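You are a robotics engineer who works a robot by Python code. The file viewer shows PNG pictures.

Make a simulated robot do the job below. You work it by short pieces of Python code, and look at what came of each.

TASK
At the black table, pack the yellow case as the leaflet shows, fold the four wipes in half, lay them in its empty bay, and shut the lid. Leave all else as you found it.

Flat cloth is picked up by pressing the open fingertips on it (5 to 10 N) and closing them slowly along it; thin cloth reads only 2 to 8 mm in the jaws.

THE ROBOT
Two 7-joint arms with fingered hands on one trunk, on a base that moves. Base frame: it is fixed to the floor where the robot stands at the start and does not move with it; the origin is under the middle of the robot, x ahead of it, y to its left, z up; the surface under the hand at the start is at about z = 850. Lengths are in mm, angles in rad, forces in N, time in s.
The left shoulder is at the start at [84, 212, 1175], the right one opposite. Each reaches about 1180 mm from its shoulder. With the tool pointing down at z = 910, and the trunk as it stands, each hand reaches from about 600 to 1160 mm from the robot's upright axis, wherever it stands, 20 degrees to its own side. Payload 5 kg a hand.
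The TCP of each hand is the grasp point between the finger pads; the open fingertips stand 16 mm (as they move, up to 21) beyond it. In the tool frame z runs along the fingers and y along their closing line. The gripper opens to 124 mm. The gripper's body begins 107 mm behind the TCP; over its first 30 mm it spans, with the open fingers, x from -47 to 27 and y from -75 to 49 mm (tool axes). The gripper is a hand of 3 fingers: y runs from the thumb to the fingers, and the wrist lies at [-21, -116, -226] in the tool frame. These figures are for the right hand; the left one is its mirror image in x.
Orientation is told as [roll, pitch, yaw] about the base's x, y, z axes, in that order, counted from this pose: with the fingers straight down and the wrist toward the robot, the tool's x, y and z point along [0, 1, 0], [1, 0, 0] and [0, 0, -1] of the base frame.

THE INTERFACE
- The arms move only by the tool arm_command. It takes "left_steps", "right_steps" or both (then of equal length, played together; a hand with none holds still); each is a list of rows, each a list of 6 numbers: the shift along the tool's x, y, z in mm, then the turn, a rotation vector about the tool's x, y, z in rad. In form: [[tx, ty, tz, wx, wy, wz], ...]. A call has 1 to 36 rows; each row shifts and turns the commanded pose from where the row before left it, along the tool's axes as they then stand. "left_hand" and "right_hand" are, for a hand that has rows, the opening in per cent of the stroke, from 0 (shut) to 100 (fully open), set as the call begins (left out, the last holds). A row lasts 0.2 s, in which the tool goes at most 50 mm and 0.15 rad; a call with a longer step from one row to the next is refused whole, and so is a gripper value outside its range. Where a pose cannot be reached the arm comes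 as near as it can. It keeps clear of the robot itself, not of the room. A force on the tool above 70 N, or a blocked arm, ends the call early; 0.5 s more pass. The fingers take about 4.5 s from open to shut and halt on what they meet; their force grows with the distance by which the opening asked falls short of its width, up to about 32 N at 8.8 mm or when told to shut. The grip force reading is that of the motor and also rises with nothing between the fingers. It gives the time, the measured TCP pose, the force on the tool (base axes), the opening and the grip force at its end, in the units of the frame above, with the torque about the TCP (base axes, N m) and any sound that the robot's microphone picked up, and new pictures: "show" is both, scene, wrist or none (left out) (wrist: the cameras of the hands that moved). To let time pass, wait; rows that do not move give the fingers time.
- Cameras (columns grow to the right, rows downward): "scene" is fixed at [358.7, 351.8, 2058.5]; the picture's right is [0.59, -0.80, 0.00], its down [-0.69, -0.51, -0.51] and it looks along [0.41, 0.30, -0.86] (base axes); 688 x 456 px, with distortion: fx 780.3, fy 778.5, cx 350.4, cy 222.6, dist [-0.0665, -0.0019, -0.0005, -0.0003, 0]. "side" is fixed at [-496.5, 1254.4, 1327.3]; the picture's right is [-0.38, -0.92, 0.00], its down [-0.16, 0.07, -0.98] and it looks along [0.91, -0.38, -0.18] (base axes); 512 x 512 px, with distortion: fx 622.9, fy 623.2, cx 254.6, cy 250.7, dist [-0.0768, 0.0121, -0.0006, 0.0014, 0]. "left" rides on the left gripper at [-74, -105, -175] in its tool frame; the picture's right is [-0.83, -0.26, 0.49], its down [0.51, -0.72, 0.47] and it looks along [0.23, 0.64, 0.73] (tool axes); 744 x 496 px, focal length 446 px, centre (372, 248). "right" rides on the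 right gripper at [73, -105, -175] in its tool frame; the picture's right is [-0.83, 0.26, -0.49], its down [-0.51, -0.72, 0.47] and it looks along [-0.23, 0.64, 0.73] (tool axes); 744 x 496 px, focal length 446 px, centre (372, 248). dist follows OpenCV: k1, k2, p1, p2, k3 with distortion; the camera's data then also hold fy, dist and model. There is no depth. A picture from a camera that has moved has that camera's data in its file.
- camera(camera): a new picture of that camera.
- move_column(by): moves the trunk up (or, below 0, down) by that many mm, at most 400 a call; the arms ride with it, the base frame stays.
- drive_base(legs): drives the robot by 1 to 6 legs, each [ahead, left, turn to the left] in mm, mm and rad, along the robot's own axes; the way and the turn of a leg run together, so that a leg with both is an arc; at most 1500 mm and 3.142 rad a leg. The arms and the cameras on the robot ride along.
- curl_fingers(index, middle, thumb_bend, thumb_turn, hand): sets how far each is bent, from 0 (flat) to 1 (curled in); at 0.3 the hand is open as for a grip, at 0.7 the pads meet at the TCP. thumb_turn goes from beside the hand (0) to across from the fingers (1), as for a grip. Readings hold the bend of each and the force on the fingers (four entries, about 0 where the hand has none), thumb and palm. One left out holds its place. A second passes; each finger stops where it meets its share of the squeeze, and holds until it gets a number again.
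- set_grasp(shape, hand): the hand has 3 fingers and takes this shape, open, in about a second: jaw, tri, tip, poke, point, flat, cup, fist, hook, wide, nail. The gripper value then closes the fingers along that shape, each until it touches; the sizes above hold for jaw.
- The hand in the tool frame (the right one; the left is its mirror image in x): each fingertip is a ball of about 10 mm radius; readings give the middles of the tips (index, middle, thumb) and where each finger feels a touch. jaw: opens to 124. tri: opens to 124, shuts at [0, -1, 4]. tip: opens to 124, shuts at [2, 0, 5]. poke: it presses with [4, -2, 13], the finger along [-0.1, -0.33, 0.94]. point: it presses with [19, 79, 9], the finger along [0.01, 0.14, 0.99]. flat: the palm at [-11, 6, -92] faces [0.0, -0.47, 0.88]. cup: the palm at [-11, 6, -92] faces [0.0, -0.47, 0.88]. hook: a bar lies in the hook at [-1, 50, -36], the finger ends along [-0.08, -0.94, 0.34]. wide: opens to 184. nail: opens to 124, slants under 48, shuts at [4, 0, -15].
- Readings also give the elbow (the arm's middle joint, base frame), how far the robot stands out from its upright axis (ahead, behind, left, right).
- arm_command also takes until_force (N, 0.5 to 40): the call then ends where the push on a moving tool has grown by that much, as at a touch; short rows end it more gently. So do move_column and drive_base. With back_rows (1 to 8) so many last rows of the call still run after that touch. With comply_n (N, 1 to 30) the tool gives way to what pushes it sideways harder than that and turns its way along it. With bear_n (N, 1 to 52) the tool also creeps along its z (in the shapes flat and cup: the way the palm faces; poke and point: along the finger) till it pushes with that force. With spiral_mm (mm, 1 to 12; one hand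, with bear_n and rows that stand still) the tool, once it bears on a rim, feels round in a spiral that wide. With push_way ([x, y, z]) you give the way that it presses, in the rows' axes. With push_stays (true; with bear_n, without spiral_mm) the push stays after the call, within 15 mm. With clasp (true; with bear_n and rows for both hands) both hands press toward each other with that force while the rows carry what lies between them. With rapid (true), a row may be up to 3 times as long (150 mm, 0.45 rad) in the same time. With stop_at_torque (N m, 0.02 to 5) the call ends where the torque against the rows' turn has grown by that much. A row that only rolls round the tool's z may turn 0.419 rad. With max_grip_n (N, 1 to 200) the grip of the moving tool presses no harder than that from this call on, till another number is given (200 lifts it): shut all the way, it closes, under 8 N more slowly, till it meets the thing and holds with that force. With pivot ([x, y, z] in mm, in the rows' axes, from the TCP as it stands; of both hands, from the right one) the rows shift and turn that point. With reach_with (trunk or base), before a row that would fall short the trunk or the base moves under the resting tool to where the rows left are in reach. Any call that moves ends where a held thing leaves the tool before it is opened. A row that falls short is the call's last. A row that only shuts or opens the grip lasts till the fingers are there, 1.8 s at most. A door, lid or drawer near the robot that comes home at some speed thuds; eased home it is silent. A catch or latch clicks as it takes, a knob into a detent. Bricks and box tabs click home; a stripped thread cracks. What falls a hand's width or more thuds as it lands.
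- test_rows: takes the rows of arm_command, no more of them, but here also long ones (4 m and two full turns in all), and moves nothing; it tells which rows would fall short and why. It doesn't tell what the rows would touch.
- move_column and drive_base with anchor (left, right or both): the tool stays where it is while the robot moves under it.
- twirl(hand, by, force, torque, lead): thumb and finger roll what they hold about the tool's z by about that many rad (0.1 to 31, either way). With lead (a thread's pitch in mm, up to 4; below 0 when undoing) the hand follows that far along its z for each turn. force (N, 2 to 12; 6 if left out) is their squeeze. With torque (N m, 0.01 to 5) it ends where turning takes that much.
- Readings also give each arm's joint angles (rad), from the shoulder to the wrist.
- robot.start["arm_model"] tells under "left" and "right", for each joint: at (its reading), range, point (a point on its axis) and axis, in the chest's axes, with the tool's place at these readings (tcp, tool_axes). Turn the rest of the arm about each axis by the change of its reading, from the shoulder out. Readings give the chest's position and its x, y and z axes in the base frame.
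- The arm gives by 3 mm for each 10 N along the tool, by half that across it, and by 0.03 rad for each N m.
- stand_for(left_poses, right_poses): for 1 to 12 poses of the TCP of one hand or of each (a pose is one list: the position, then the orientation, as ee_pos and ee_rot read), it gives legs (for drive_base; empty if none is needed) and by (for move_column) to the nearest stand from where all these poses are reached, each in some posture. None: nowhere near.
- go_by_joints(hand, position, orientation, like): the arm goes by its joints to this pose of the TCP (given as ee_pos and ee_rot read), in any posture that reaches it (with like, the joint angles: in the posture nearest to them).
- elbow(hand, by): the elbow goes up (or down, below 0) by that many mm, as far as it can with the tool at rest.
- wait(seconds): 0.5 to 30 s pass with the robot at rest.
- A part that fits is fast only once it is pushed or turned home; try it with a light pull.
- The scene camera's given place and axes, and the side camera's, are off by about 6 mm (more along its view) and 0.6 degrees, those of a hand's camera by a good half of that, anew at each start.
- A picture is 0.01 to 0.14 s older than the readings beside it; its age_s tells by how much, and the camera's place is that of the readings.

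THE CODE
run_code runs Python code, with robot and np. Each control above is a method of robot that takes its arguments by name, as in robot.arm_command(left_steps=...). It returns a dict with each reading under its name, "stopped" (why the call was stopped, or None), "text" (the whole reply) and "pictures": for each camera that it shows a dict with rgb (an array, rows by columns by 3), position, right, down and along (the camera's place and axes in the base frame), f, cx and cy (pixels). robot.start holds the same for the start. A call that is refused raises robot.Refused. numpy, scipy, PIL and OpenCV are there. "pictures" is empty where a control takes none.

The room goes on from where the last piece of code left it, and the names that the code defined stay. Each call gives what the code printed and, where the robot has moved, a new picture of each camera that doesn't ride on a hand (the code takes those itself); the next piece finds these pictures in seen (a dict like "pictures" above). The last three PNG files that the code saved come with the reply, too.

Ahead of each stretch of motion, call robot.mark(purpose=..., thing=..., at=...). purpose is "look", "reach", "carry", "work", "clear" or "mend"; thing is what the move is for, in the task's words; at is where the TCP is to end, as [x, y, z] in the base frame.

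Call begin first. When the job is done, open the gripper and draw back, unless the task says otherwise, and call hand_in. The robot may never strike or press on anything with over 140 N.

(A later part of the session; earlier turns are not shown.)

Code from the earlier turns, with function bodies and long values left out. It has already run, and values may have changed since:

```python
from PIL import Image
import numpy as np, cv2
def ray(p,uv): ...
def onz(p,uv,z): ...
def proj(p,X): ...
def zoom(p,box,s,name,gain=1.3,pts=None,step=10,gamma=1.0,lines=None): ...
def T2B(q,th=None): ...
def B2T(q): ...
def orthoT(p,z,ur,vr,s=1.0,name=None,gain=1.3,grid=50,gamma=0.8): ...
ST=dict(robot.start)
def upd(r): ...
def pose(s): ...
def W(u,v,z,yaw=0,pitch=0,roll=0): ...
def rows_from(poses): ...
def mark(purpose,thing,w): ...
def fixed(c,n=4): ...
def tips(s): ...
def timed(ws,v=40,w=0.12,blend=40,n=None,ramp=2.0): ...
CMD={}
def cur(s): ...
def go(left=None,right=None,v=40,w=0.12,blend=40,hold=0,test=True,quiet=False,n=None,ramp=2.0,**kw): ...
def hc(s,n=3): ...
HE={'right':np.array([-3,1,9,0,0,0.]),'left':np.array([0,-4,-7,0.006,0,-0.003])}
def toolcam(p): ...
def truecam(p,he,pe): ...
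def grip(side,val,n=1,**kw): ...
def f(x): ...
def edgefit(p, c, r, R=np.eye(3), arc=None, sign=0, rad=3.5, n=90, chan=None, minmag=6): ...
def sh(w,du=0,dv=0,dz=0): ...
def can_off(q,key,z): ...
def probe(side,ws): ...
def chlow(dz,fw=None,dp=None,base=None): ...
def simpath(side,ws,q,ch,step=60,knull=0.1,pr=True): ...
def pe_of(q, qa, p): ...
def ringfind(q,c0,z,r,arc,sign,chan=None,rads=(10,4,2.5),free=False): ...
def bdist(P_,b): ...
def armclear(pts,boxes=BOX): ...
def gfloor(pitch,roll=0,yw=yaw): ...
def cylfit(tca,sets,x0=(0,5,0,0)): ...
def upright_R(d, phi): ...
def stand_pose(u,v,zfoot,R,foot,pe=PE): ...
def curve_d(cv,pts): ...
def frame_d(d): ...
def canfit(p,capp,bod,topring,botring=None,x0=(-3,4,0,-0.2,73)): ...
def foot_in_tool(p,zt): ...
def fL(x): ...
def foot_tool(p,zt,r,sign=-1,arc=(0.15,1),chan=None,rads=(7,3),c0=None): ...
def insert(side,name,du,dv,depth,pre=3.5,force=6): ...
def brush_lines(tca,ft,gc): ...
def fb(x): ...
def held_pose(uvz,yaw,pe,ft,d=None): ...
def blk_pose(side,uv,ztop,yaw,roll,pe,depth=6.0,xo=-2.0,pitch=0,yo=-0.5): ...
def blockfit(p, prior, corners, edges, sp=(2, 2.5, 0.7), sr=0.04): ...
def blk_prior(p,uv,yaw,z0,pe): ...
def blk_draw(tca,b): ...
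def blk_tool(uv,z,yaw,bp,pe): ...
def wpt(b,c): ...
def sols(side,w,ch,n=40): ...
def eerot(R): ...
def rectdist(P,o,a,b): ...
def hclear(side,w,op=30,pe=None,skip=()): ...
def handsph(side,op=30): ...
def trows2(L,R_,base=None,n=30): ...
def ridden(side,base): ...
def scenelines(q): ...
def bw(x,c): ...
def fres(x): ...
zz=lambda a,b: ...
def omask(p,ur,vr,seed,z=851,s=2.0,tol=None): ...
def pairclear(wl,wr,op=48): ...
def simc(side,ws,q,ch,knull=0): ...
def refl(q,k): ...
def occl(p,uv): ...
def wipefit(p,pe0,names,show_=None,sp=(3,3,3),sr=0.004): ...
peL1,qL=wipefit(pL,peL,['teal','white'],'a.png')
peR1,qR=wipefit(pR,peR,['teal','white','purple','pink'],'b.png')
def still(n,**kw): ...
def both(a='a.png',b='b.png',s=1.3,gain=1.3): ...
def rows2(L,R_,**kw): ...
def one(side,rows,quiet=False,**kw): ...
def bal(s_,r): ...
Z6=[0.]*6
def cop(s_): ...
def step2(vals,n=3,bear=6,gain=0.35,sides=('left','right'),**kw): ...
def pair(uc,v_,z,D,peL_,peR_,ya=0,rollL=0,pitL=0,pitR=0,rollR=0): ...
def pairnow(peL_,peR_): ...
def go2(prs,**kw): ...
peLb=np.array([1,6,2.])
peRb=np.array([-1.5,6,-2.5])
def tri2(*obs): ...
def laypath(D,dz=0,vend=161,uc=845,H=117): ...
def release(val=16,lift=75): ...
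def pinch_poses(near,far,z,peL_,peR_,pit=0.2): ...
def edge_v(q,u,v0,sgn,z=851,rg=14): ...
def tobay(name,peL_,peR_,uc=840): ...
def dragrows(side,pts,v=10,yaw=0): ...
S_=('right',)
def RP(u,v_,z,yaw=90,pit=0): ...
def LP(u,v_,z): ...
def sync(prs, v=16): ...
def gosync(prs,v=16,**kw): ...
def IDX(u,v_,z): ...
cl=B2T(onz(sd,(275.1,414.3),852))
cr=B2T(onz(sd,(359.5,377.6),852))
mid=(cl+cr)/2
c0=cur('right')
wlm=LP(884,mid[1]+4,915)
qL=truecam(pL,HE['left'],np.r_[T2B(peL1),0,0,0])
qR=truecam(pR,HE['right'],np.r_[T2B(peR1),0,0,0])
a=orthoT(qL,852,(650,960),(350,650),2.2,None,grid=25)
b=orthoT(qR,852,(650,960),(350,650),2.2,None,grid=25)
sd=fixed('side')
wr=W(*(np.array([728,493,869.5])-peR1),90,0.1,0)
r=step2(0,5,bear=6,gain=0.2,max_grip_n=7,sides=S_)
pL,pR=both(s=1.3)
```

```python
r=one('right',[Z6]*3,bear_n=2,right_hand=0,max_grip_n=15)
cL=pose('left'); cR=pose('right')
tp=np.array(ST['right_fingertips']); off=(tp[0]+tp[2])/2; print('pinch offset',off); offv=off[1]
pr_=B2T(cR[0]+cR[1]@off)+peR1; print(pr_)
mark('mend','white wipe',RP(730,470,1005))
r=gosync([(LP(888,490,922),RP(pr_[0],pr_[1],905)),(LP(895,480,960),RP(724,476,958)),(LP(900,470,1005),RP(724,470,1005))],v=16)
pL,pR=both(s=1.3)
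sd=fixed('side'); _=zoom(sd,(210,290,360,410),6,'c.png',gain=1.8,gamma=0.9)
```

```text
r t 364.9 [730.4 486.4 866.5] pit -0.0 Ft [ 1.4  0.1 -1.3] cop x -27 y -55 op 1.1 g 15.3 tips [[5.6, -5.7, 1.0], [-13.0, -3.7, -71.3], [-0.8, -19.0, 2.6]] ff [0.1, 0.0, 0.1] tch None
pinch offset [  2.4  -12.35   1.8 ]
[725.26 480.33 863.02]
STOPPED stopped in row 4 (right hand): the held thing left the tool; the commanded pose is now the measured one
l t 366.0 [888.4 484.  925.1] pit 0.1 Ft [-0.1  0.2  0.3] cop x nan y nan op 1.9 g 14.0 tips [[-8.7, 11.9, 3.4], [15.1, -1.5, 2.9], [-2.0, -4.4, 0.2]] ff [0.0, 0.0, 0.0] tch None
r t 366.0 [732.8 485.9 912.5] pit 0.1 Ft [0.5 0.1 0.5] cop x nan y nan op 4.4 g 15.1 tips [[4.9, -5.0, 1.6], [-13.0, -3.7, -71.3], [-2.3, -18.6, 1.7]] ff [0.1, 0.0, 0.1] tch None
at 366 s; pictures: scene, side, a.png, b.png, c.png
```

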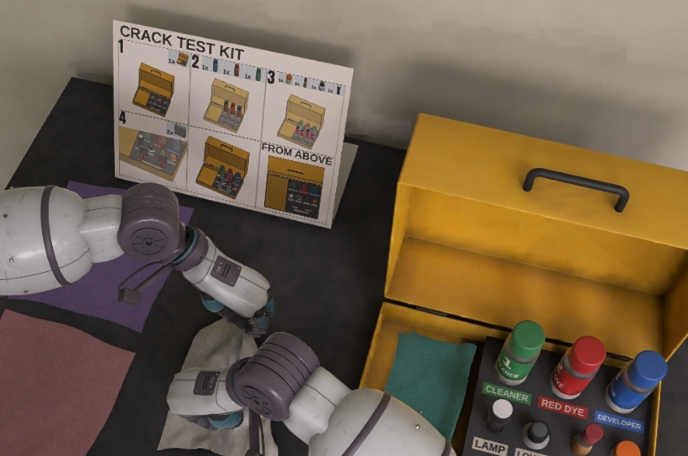

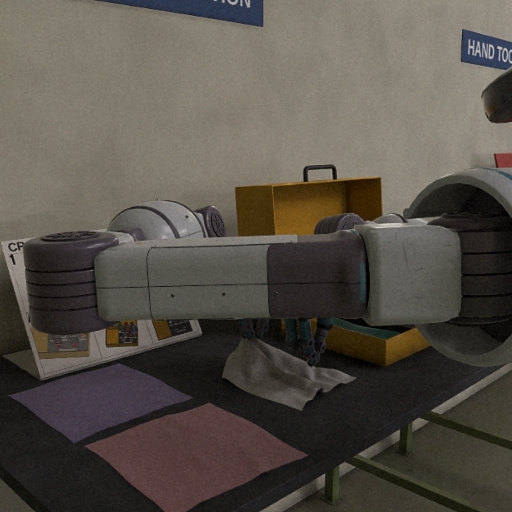

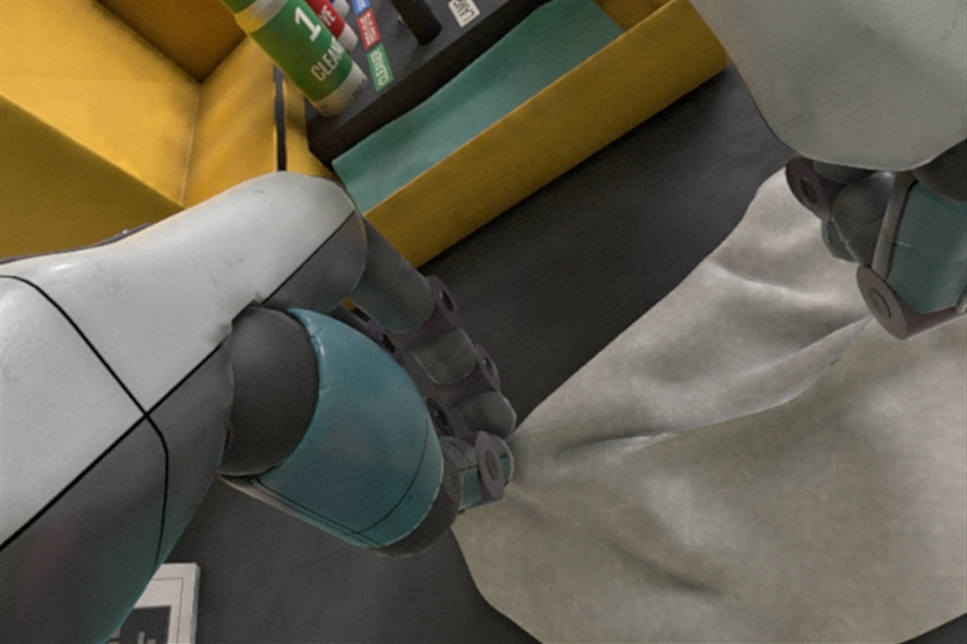

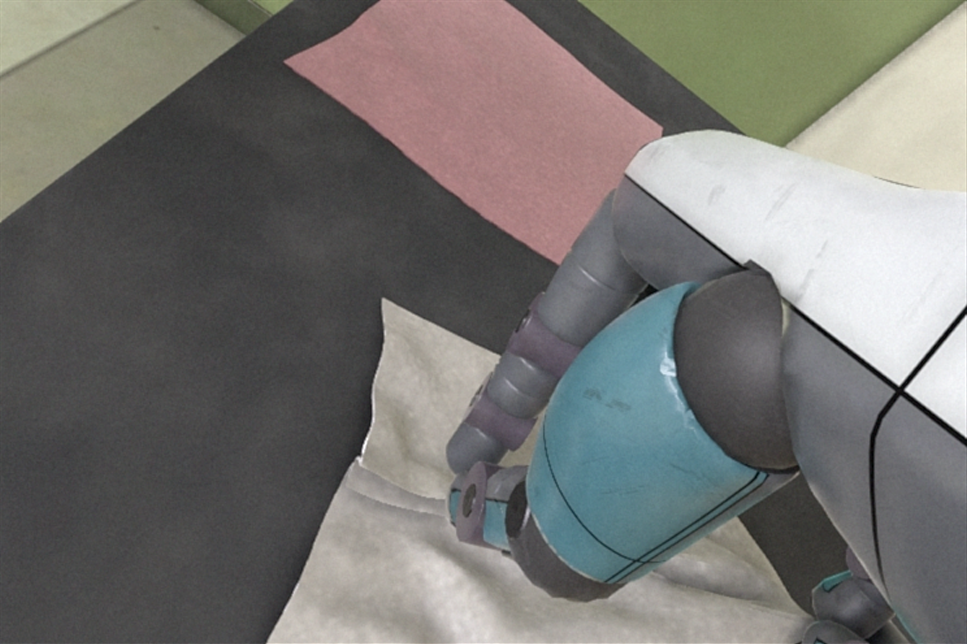

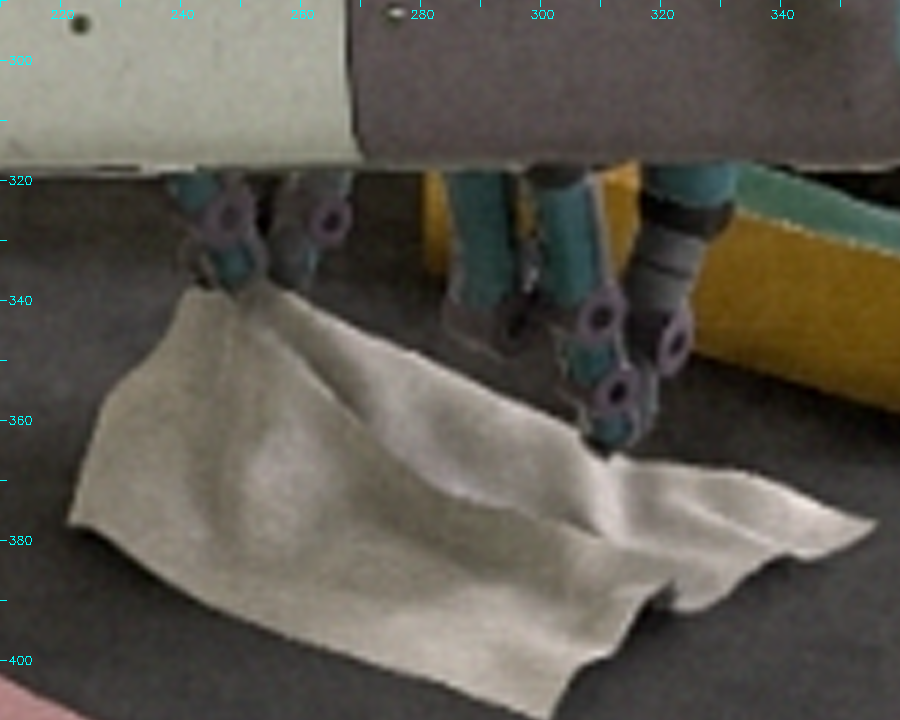

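```python
pR=hc('right',3); qR=truecam(pR,HE['right'],np.r_[T2B(peR1),0,0,0])
cl=B2T(onz(qR,(383/1.3,298/1.3),852)); cr=B2T(onz(sd,(210+876/6,290+523/6),852))-[0,2,0]; print(cl,cr,'ridge',tri2((qR,(358/1.3,461/1.3)),(sd,(210+672/6,290+581/6))))
vm=(cl[1]+cr[1])/2-2; print(vm)
wr=W(*(np.array([722,vm,870])-peR1),90,0.0,0)
mark('mend','white wipe',wr)
c0=cur('right')
r=upd(robot.arm_command(right_steps=rows_from(timed([c0,sh(wr,0,0,35),wr],8,0.1,8,10)),right_hand=45,max_grip_n=7)); CMD.pop('right',None); bal('right',r)
r=step2(None,4,bear=5,sides=S_)
if abs(cop('right'))>16: r=step2(None,2,bear=5,sides=S_)
r=step2(0,3,bear=4,gain=0.2,max_grip_n=7,sides=S_)
pL,pR=both(s=1.3)
sd=fixed('side'); _=zoom(sd,(260,330,360,420),8,'c.png',gain=1.8,gamma=0.9)
```

```text
[677.36 570.77 852.  ] [697.39 379.6  852.  ] ridge (array([698.4, 486.8, 862.5]), [0.5, 0.5])
473.1813782312713
r t 368.6 [724.6 466.6 871. ] pit 0.1 Ft [0.7 0.3 0.4] cop x nan y nan op 55.9 g 0.0 tips [[-0.1, 36.7, 4.6], [-14.2, -3.7, -56.9], [0.1, -38.9, 2.8]] ff [0.1, 0.1, 0.1] tch None
r t 369.6 [724.8 467.  867.4] pit 0.1 Ft [ 0.4 -0.1 -6.8] cop x -4 y -9 op 55.9 g 0.1 tips [[-0.1, 36.7, 4.6], [-14.2, -3.7, -56.9], [0.1, -38.9, 2.8]] ff [3.4, 0.1, 0.1] tch [[4.5, 39.9, 15.6], None, None]
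r t 373.3 [724.5 466.6 868.6] pit -0.0 Ft [ 1.7  0.3 -3.9] cop x -5 y -6 op 0.0 g 7.4 tips [[2.7, 8.0, 6.0], [-11.6, -4.3, -68.2], [0.4, -14.5, 4.7]] ff [0.0, 0.0, 0.5] tch [None, None, [4.3, -19.4, 17.8]]
at 373 s; pictures: scene, side, a.png, b.png, c.png
```

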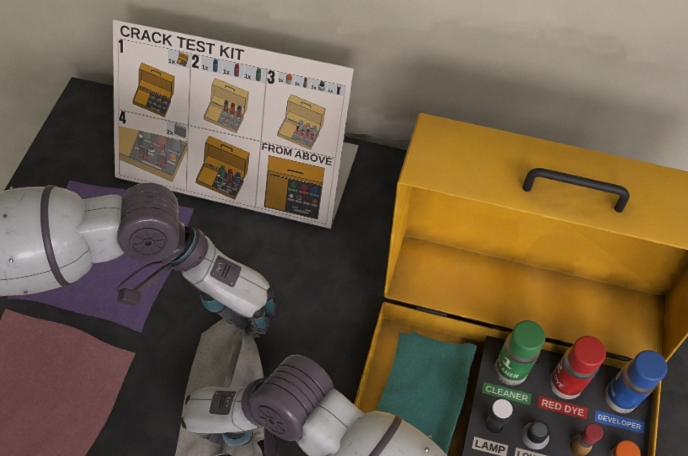

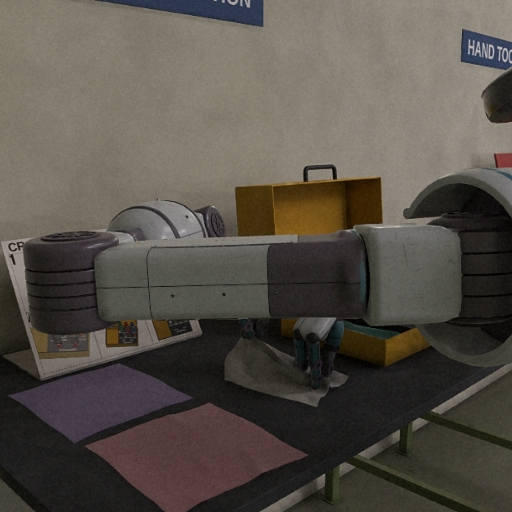

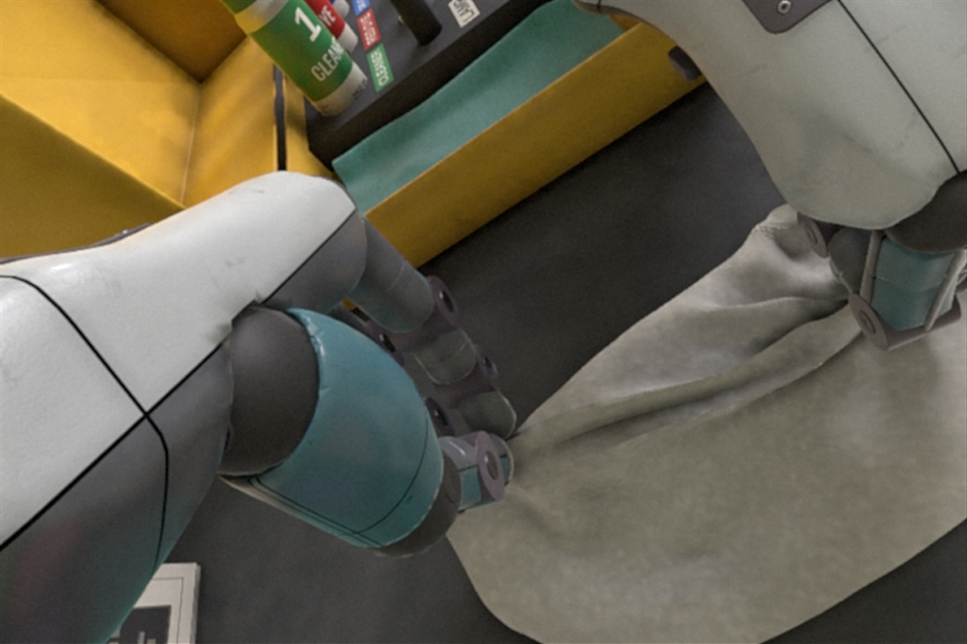

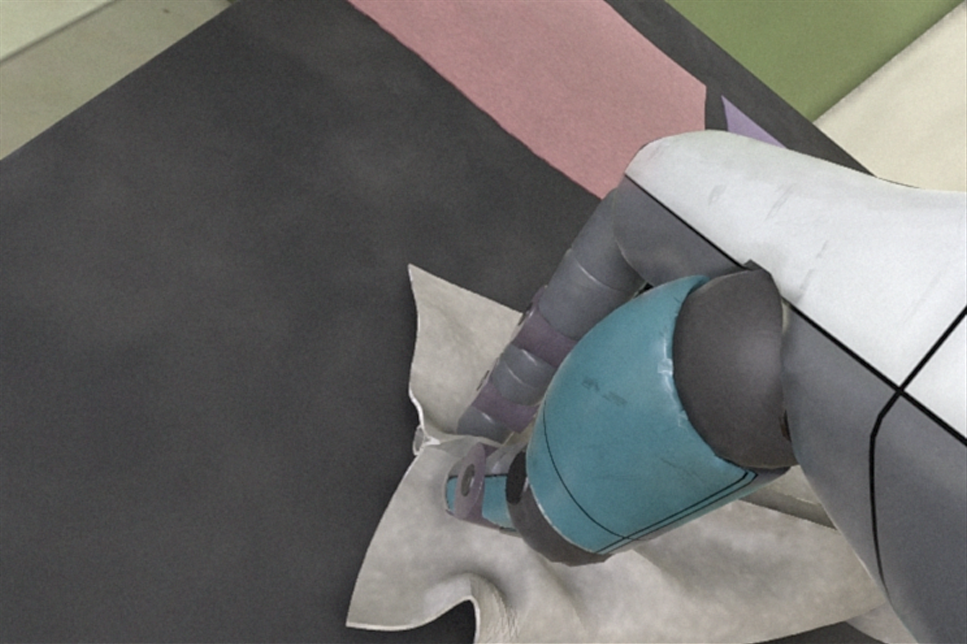

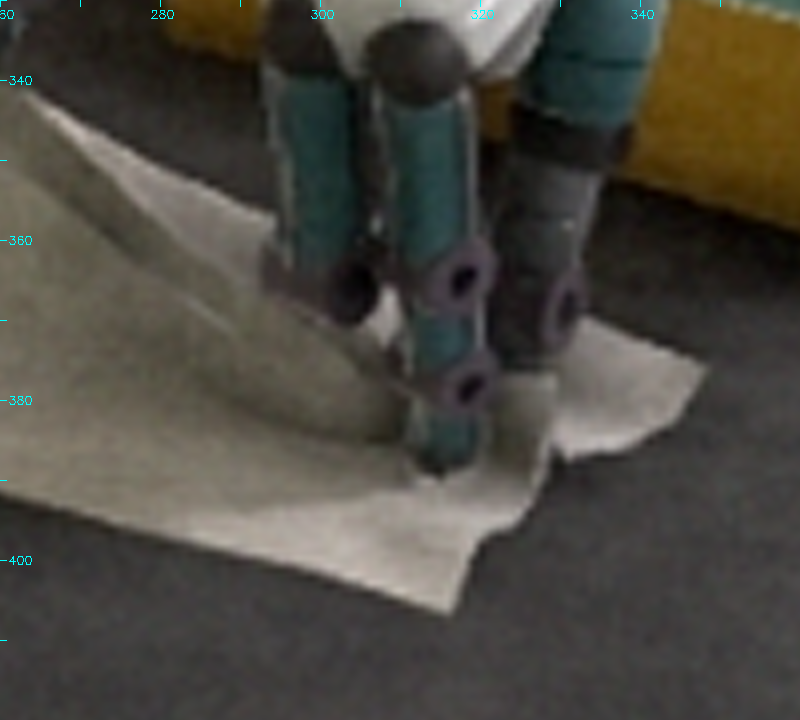

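```python
r=one('right',[Z6]*2,right_hand=0,max_grip_n=14)
cR=pose('right')
tp=np.array(ST['right_fingertips']); off=(tp[0]+tp[2])/2; print('pinch offset',off); offv=off[1]
pr_=B2T(cR[0]+cR[1]@off)+peR1; print(pr_)
mark('mend','white wipe',RP(724,460,1005))
r=gosync([(LP(888,484,930),RP(pr_[0]-2,pr_[1],905)),(LP(895,472,962),RP(720,466,958)),(LP(900,460,1005),RP(722,460,1005))],v=16)
pL,pR=both(s=1.3)
sd=fixed('side'); _=zoom(sd,(210,290,360,410),6,'c.png',gain=1.8,gamma=0.9)
```

```text
r t 374.0 [724.8 466.  868.2] pit -0.0 Ft [ 0.6 -1.2 -4.1] cop x -3 y -12 op 0.0 g 14.2 tips [[8.0, 5.8, 6.1], [-12.0, -3.5, -70.4], [-0.4, -13.4, 4.3]] ff [0.0, 0.0, 0.7] tch [None, None, [4.9, -17.8, 17.4]]
pinch offset [ 3.8 -3.8  5.2]
[718.32 468.5  861.31]
l t 377.2 [ 900.4  454.9 1005.6] pit 0.1 Ft [0.1 0.1 0. ] cop x nan y nan op 1.9 g 13.9 tips [[-8.7, 11.9, 3.4], [15.1, -1.5, 2.9], [-2.0, -4.4, 0.2]] ff [0.0, 0.0, 0.0] tch None
r t 377.2 [ 729.3  458.4 1007. ] pit -0.1 Ft [0.  0.2 0.8] cop x nan y nan op 0.0 g 13.9 tips [[7.9, 5.4, 5.3], [-12.0, -3.5, -70.4], [-2.3, -11.9, 4.1]] ff [0.0, 0.1, 0.0] tch None
at 382 s; pictures: scene, side, a.png, b.png, c.png
```

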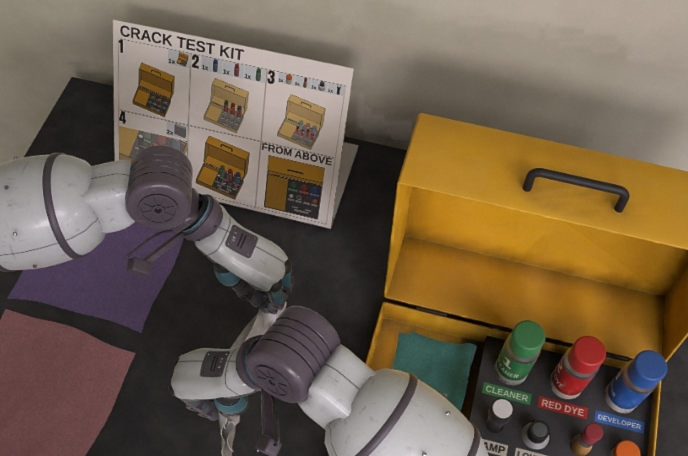

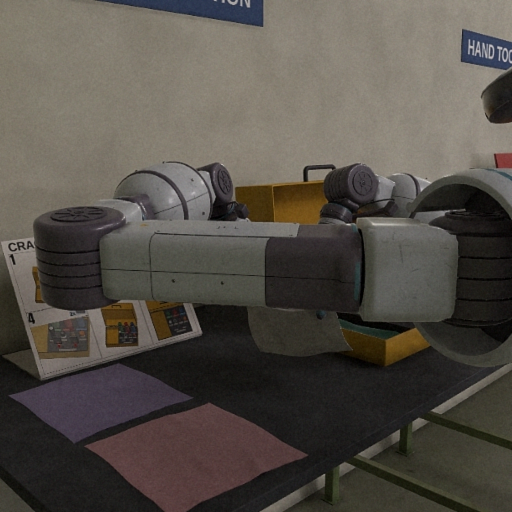

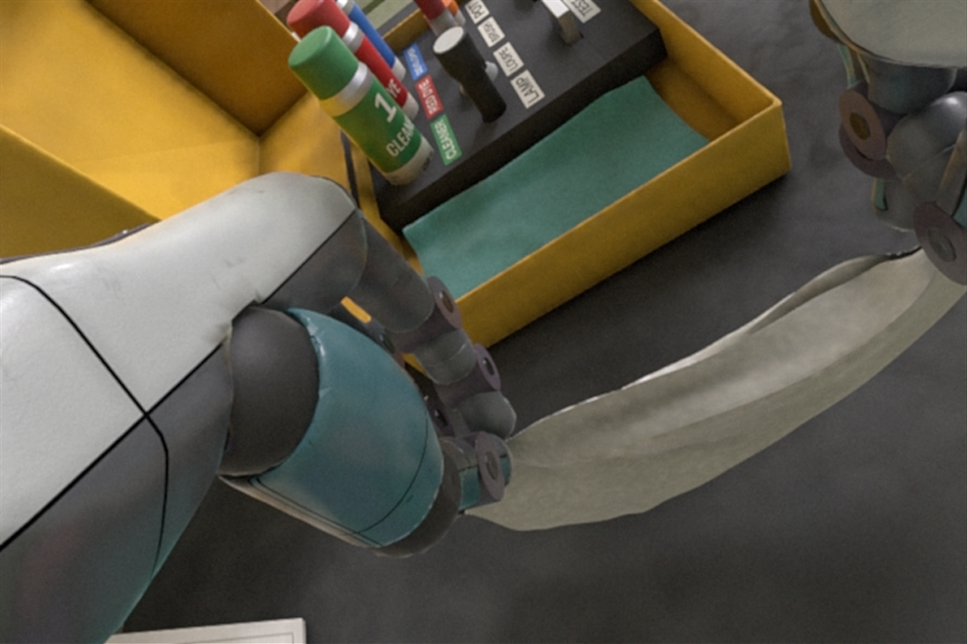

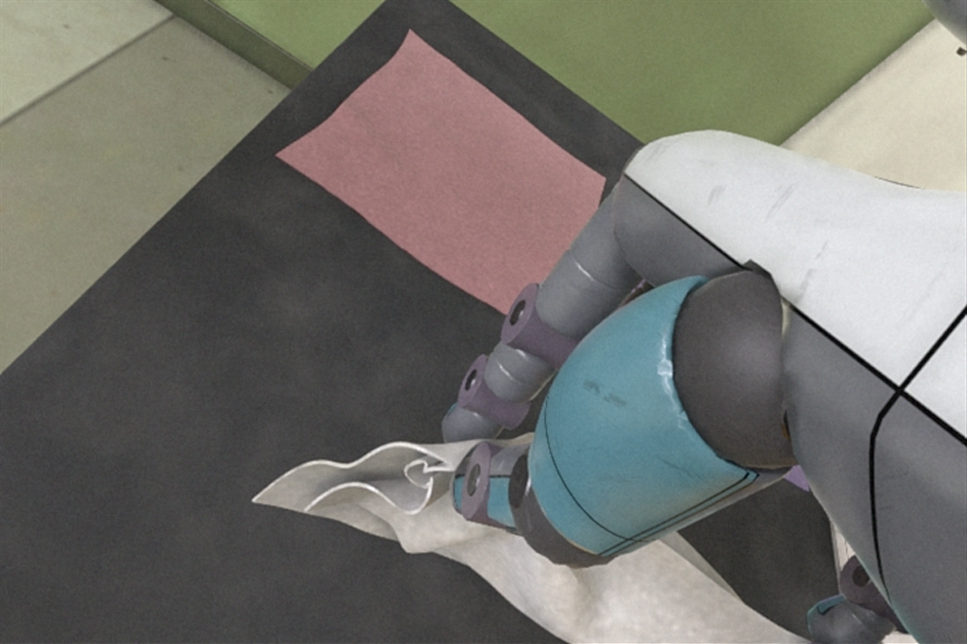

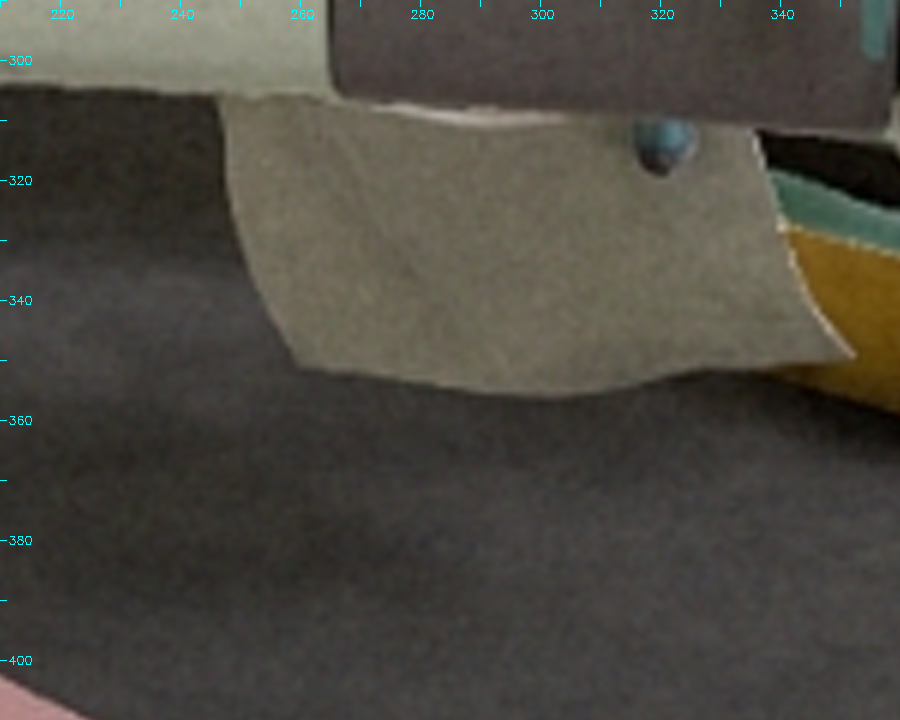

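```python
pR=hc('right',5); pL=hc('left',4); sd=fixed('side',8); sc=fixed('scene',4)
qL=truecam(pL,HE['left'],np.r_[T2B(peL1),0,0,0]); qR=truecam(pR,HE['right'],np.r_[T2B(peR1),0,0,0])
_=zoom(pR,(180,320,390,460),6,'a.png',gain=1.15,gamma=1.2)
_=zoom(sc,(195,386,265,456),11,'c.png',gain=1.5,gamma=0.9)
print('left near corner',tri2((sd,(210+855/6,290+357/6)),(qR,(252/1.3,501/1.3))))
o,d=ray(qR,(305/1.3,510/1.3)); P_=[o+d*(z-o[2])/d[2] for z in (910,920,930,940,950,960)]
for a in P_: print(B2T(a).round(),proj(sc,a)[0].round(1),proj(sd,a)[0].round(1))
o,d=ray(sd,(210+297/6,290+363/6)); print('far corner',[B2T(o+d*t_).round() for t_ in np.linspace(1250,1330,5)])
```

```text
left near corner (array([668. , 436.2, 931.5]), [0.1, 0.1])
[691. 448. 910.] [229.4 452.9] [338.7 359. ]
[690. 445. 920.] [230.2 452.6] [340.4 353.7]
[688. 442. 930.] [231.  452.3] [342.1 348.5]
[687. 439. 940.] [231.8 452. ] [343.7 343.3]
[686. 436. 950.] [232.6 451.7] [345.4 338. ]
[684. 433. 960.] [233.4 451.3] [347.1 332.7]
far corner [array([834., 518., 909.]), array([848., 505., 902.]), array([861., 491., 895.]), array([874., 478., 889.]), array([888., 465., 882.])]
at 390 s; pictures: a.png, c.png
```

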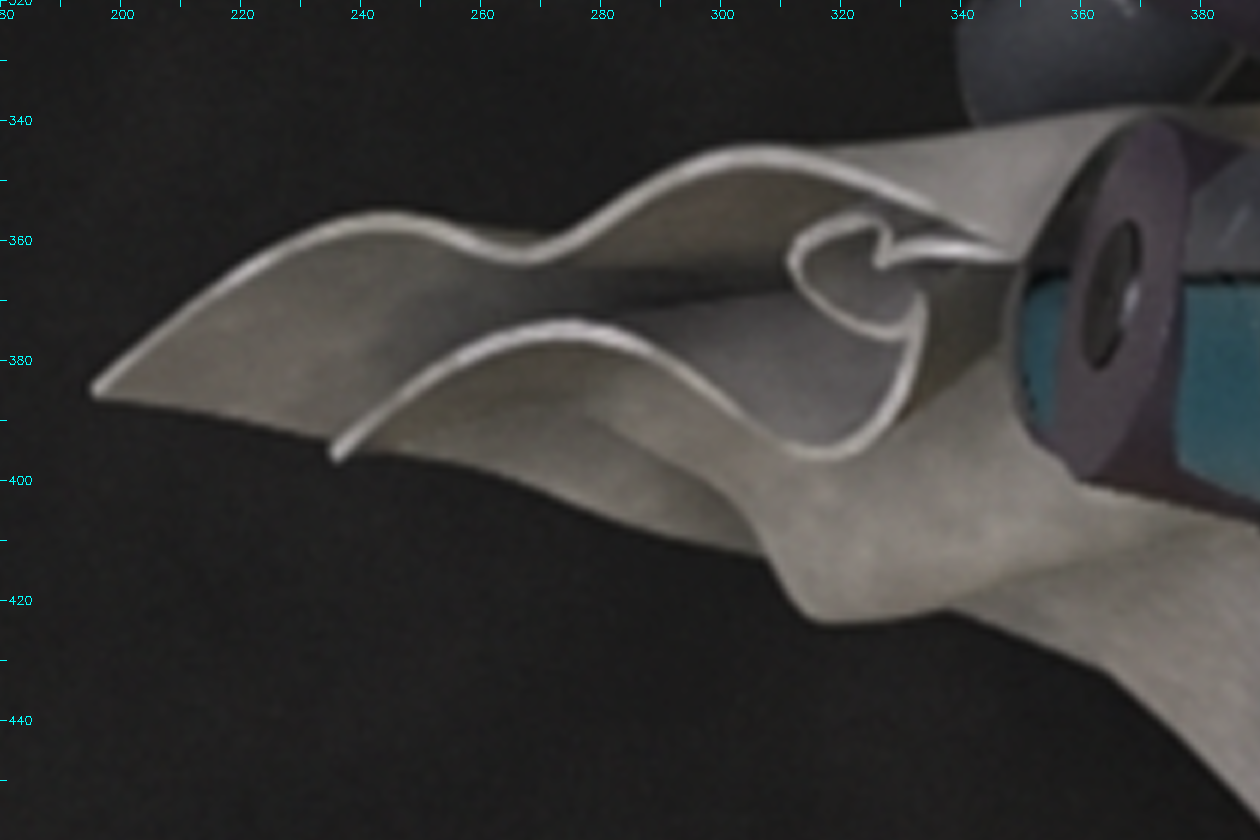

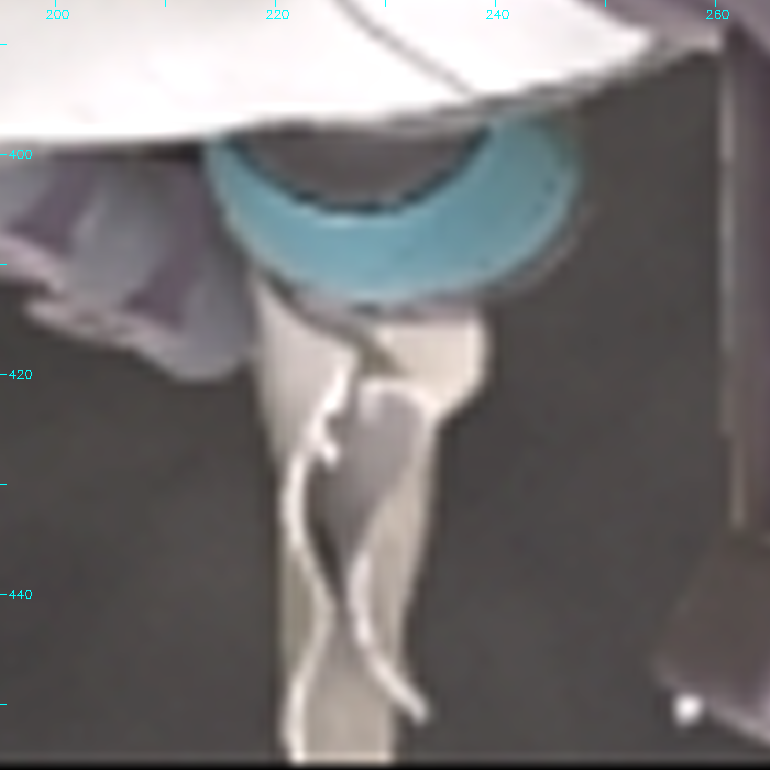

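```python
def LB(v_,z,pit=0,u=938,roll=8): return W(*(np.array([u,v_,z])-peLb),-90,pit,roll)
def RB(v_,z,pit=0,u=762): return W(*(np.array([u,v_,z])-peRb),90,pit,0)
Lp=[LB(345,1040,u=930,roll=6),LB(290,1036),LB(277,1005),LB(274,983,1),LB(256,965,3),LB(222,933,7),LB(190,908,10),LB(166,895,12)]
Rp=[RB(347,1018,u=754),RB(293,1011),RB(284,976),RB(280,943,u=763),RB(249,931,u=763),RB(223,915),RB(201,903),RB(184,894)]
print([(hclear('left',a,5,peLb)[0][:2],hclear('right',b,5,peRb)[0][:2]) for a,b in zip(Lp,Rp)])
print([round(np.linalg.norm(a[0]+T2B(peLb)-b[0]-T2B(peRb)),1) for a,b in zip(Lp,Rp)], np.linalg.norm(pose('left')[0]+T2B(peL1)-pose('right')[0]-T2B(peR1)))
mark('carry','white wipe',Lp[-1])
r=gosync(list(zip(Lp,Rp)),v=14)
pL,pR=both(s=1.3)
sc=fixed('scene'); _=zoom(sc,(340,290,520,456),5,'c.png',gain=1.4,gamma=0.9)
```

```text
[((52, 'lidL'), (102, 'wallL')), ((38, 'lidL'), (85, 'wallL')), ((40, 'lidL'), (49, 'wallL')), ((39, 'lidL'), (16, 'wallL')), ((37, 'lidL'), (18, 'wallL')), ((26, 'wallB'), (29, 'wallL')), ((19, 'wallB'), (41, 'wallL')), ((19, 'foam'), (31, 'foam'))]
[np.float64(177.4), np.float64(177.8), np.float64(178.5), np.float64(179.6), np.float64(178.4), np.float64(176.9), np.float64(176.4), np.float64(176.9)] 173.97399508454666
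l t 396.9 [938.2 159.7 893.7] pit 11.9 Ft [-0.3 -0.1  0. ] cop x nan y nan op 1.9 g 13.3 tips [[-8.7, 11.9, 3.4], [15.1, -1.5, 2.9], [-2.0, -4.4, 0.2]] ff [0.0, 0.0, 0.1] tch None
r t 396.9 [763.9 179.3 895.3] pit -0.1 Ft [-0.5  0.4  0.8] cop x nan y nan op 0.0 g 13.8 tips [[7.8, 5.6, 5.1], [-12.0, -3.5, -70.4], [-3.1, -12.6, 2.6]] ff [0.0, 0.0, 0.0] tch None
at 397 s; pictures: scene, side, a.png, b.png, c.png
```

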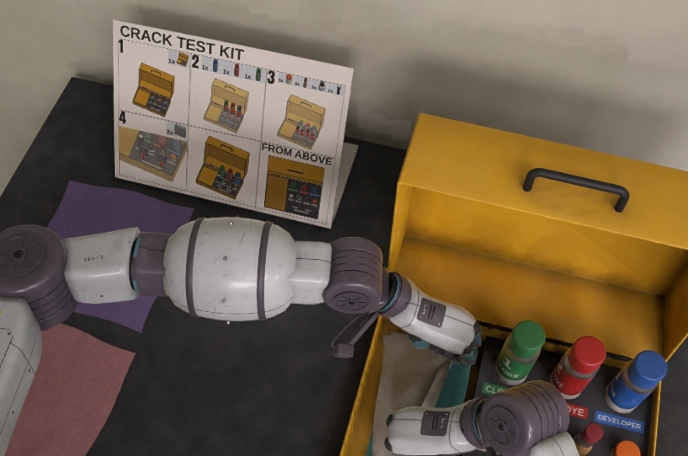

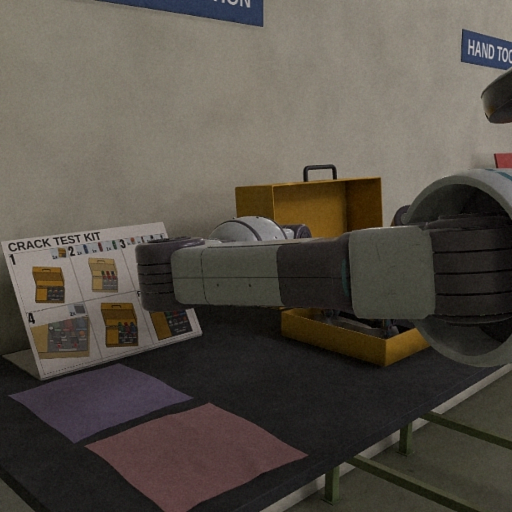

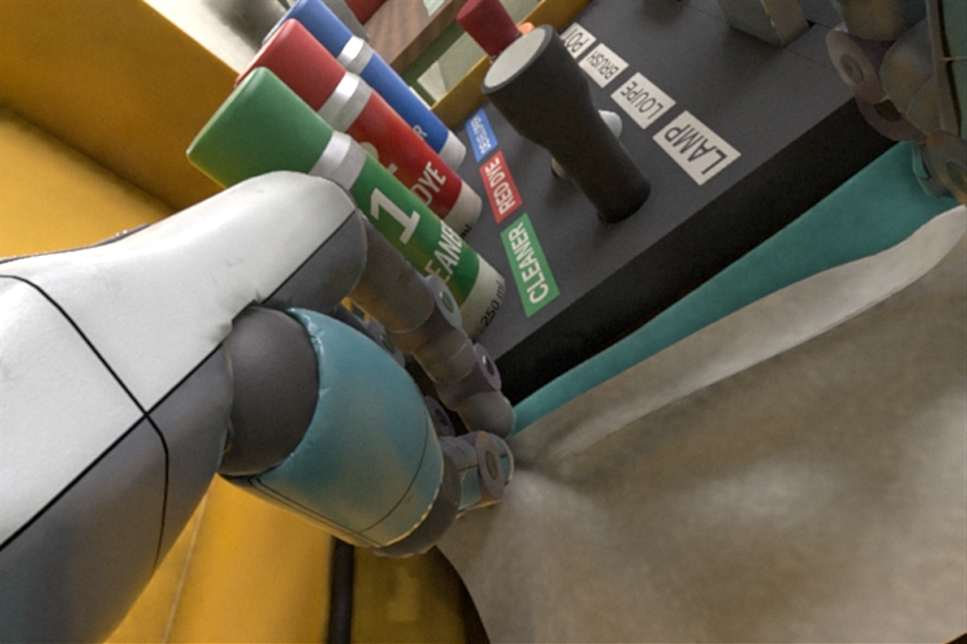

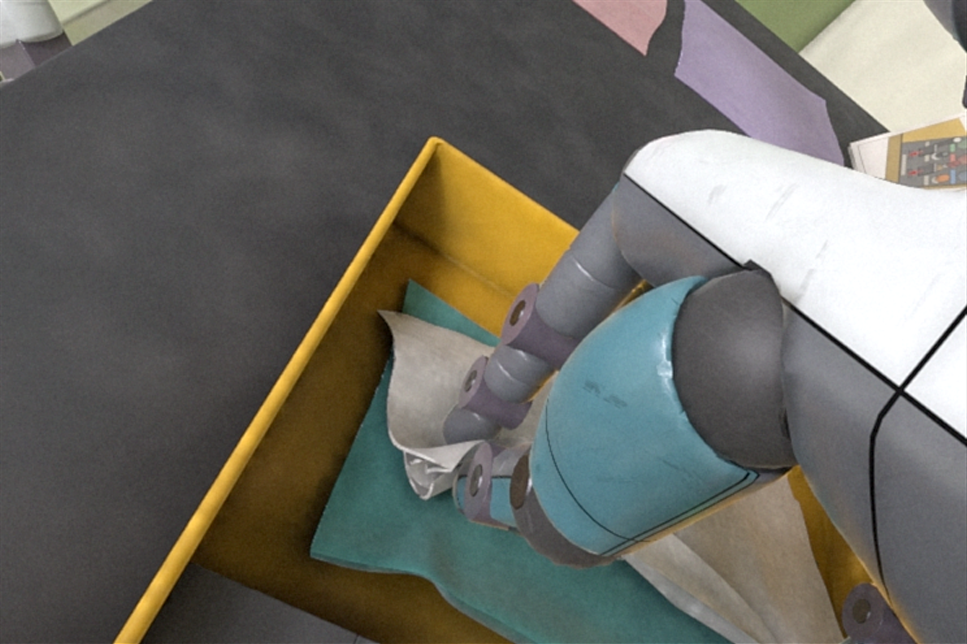

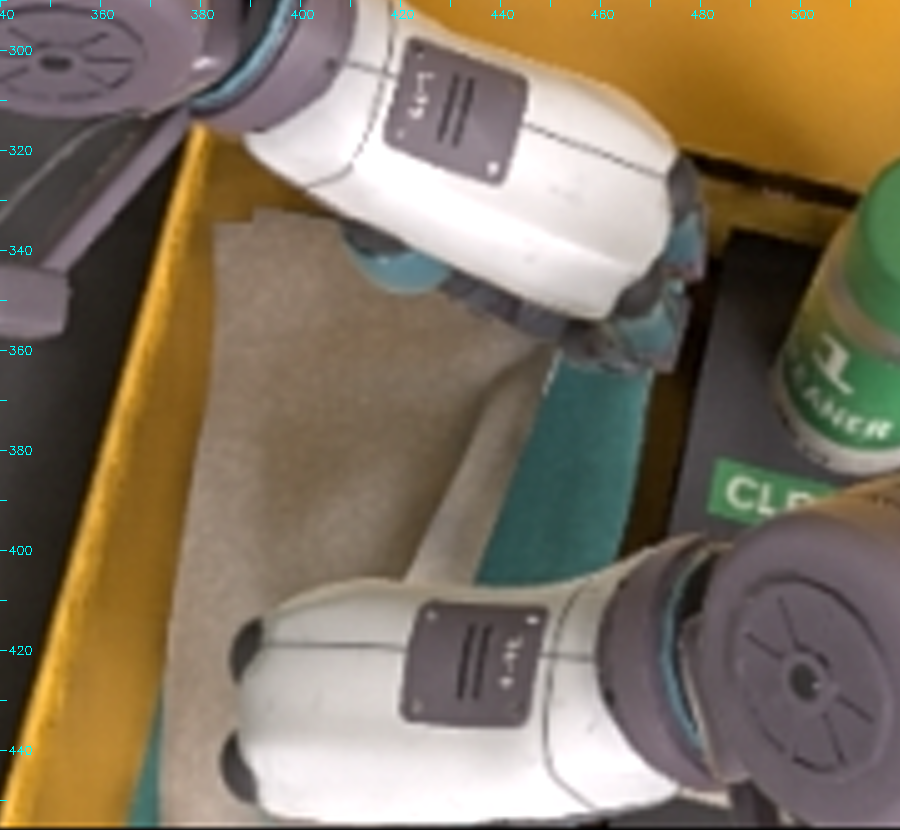

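```python
r=gosync([(LB(159,893,13),RB(182,886,-6))],v=5)
r=release(18,75)
pL,pR=both(s=1.3)
sc=fixed('scene'); _=zoom(sc,(340,290,520,456),5,'c.png',gain=1.4,gamma=0.9)
```

```text
l t 398.6 [937.6 153.2 891.7] pit 12.9 Ft [-0.5  0.2 -0.1] cop x nan y nan op 1.9 g 13.8 tips [[-8.7, 11.9, 3.4], [15.1, -1.5, 2.9], [-2.0, -4.4, 0.2]] ff [0.0, 0.0, 0.0] tch None
r t 398.6 [763.6 177.3 886.8] pit -5.9 Ft [-0.3 -0.   0.1] cop x nan y nan op 0.0 g 14.0 tips [[7.8, 5.6, 5.1], [-12.0, -3.5, -70.4], [-3.1, -12.6, 2.6]] ff [0.1, 0.0, 0.0] tch None
left T [935.7 161.1 963.4] yaw/pitch/roll [-90.1  13.    7.8] F [ 0.3 -0.1 -0.2] open 21.5 grip 0.0 q [ 2.03  0.58 -1.47  1.64  1.6  -0.74 -0.32] elb [ 805.  749. 1139.]
right T [765.6 184.6 958.8] yaw/pitch/roll [89.9 -6.  -0.1] F [-0.1  0.  -0.6] open 24.1 grip 0.1 q [ 1.79  0.78 -1.09  1.87  1.82 -1.5  -0.82] elb [ 439. -153. 1073.]
at 401 s; pictures: scene, side, a.png, b.png, c.png
```

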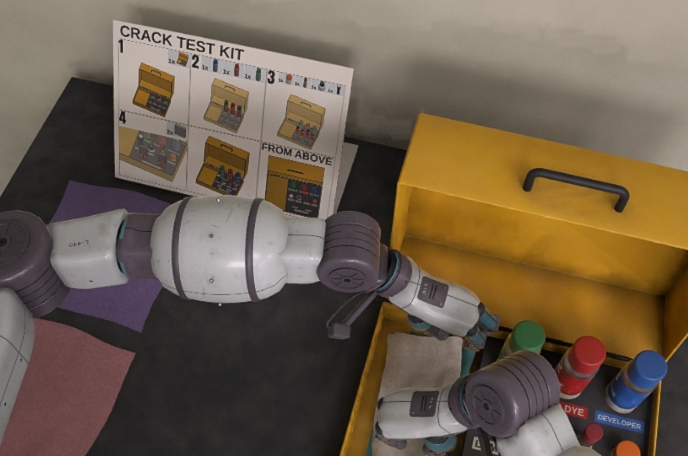

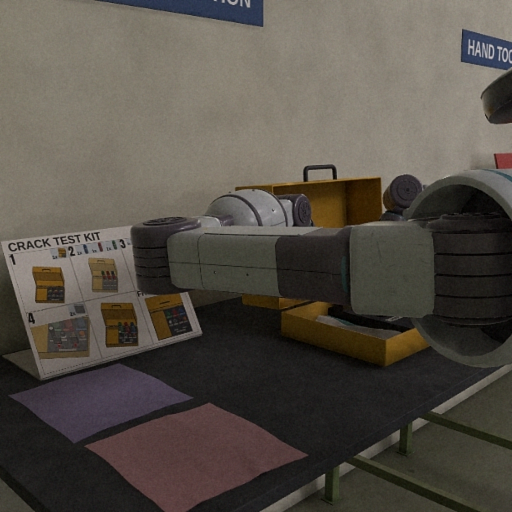

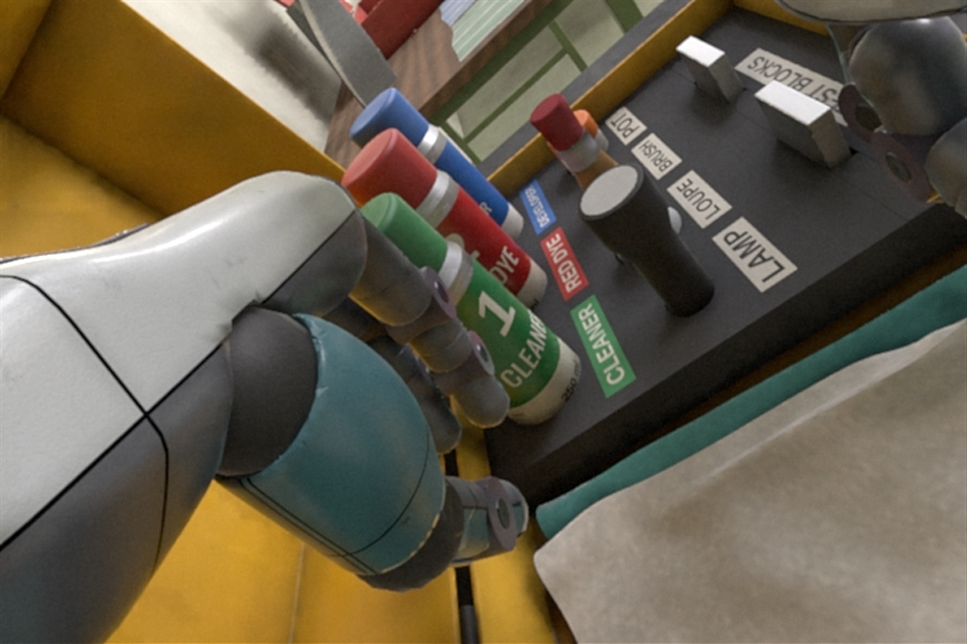

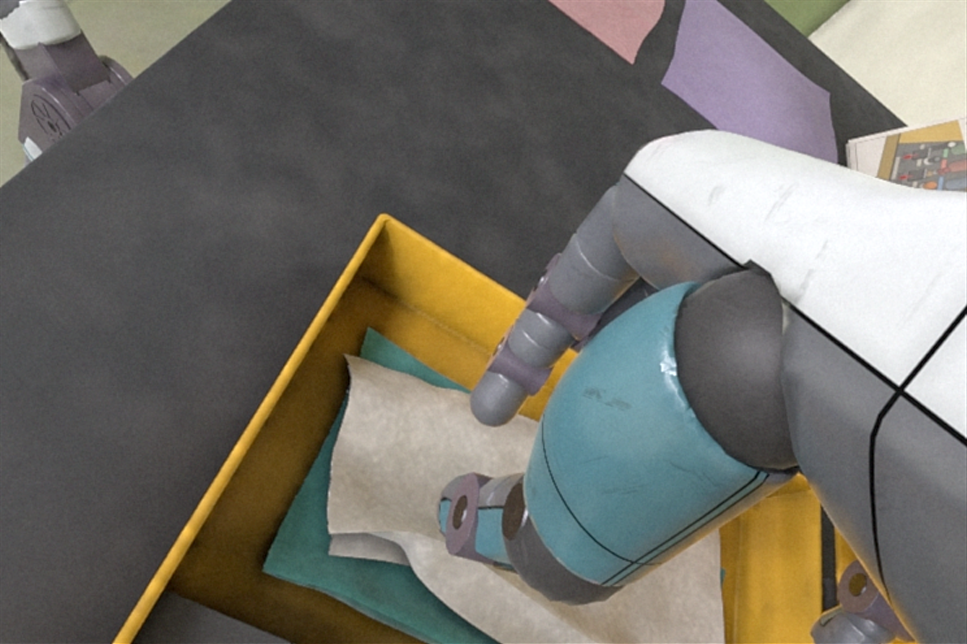

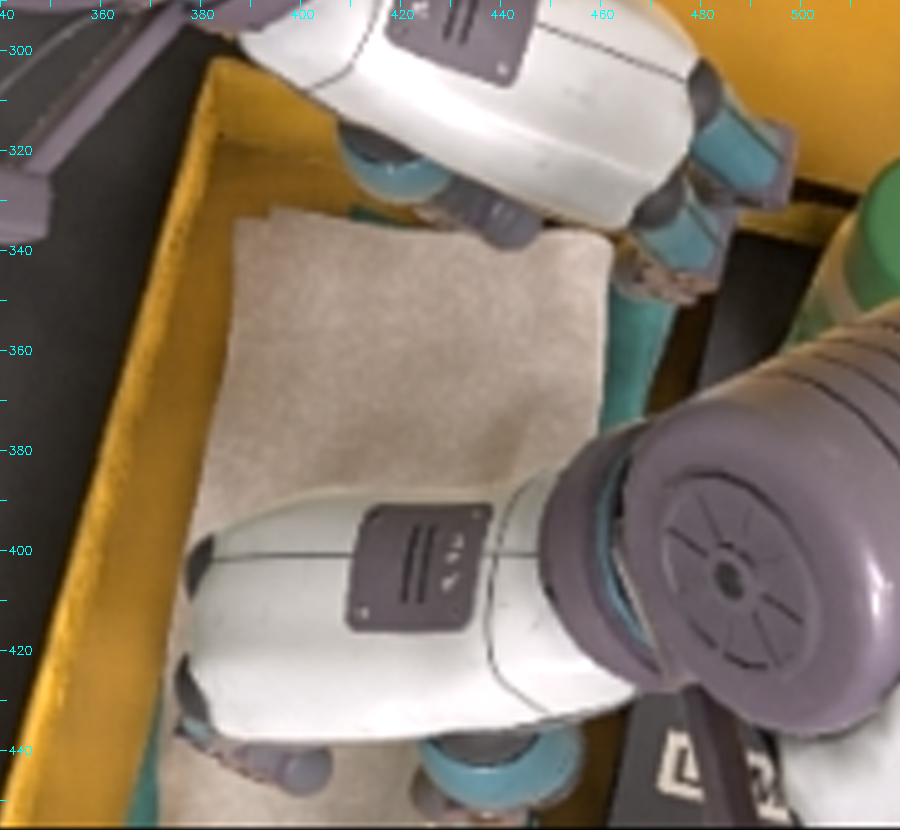

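```python
pR=hc('right',5); pL=hc('left',5)
qR=truecam(pR,HE['right'],np.r_[T2B(peRb),0,0,0]); qL=truecam(pL,HE['left'],np.r_[T2B(peLb),0,0,0])
_=zoom(pR,(185,240,405,496),4.2,'a.png',gain=1.25,gamma=1.1)
a=orthoT(qR,866,(685,995),(105,300),3.2,None,grid=25,gain=1.3,gamma=1); sc=fixed('scene',4); b=orthoT(sc,866,(685,995),(105,300),3.2,None,grid=25,gain=1.4,gamma=1)
Image.fromarray(np.hstack([a,b])).save('b.png')
```

```text
at 401 s; pictures: a.png, b.png
```

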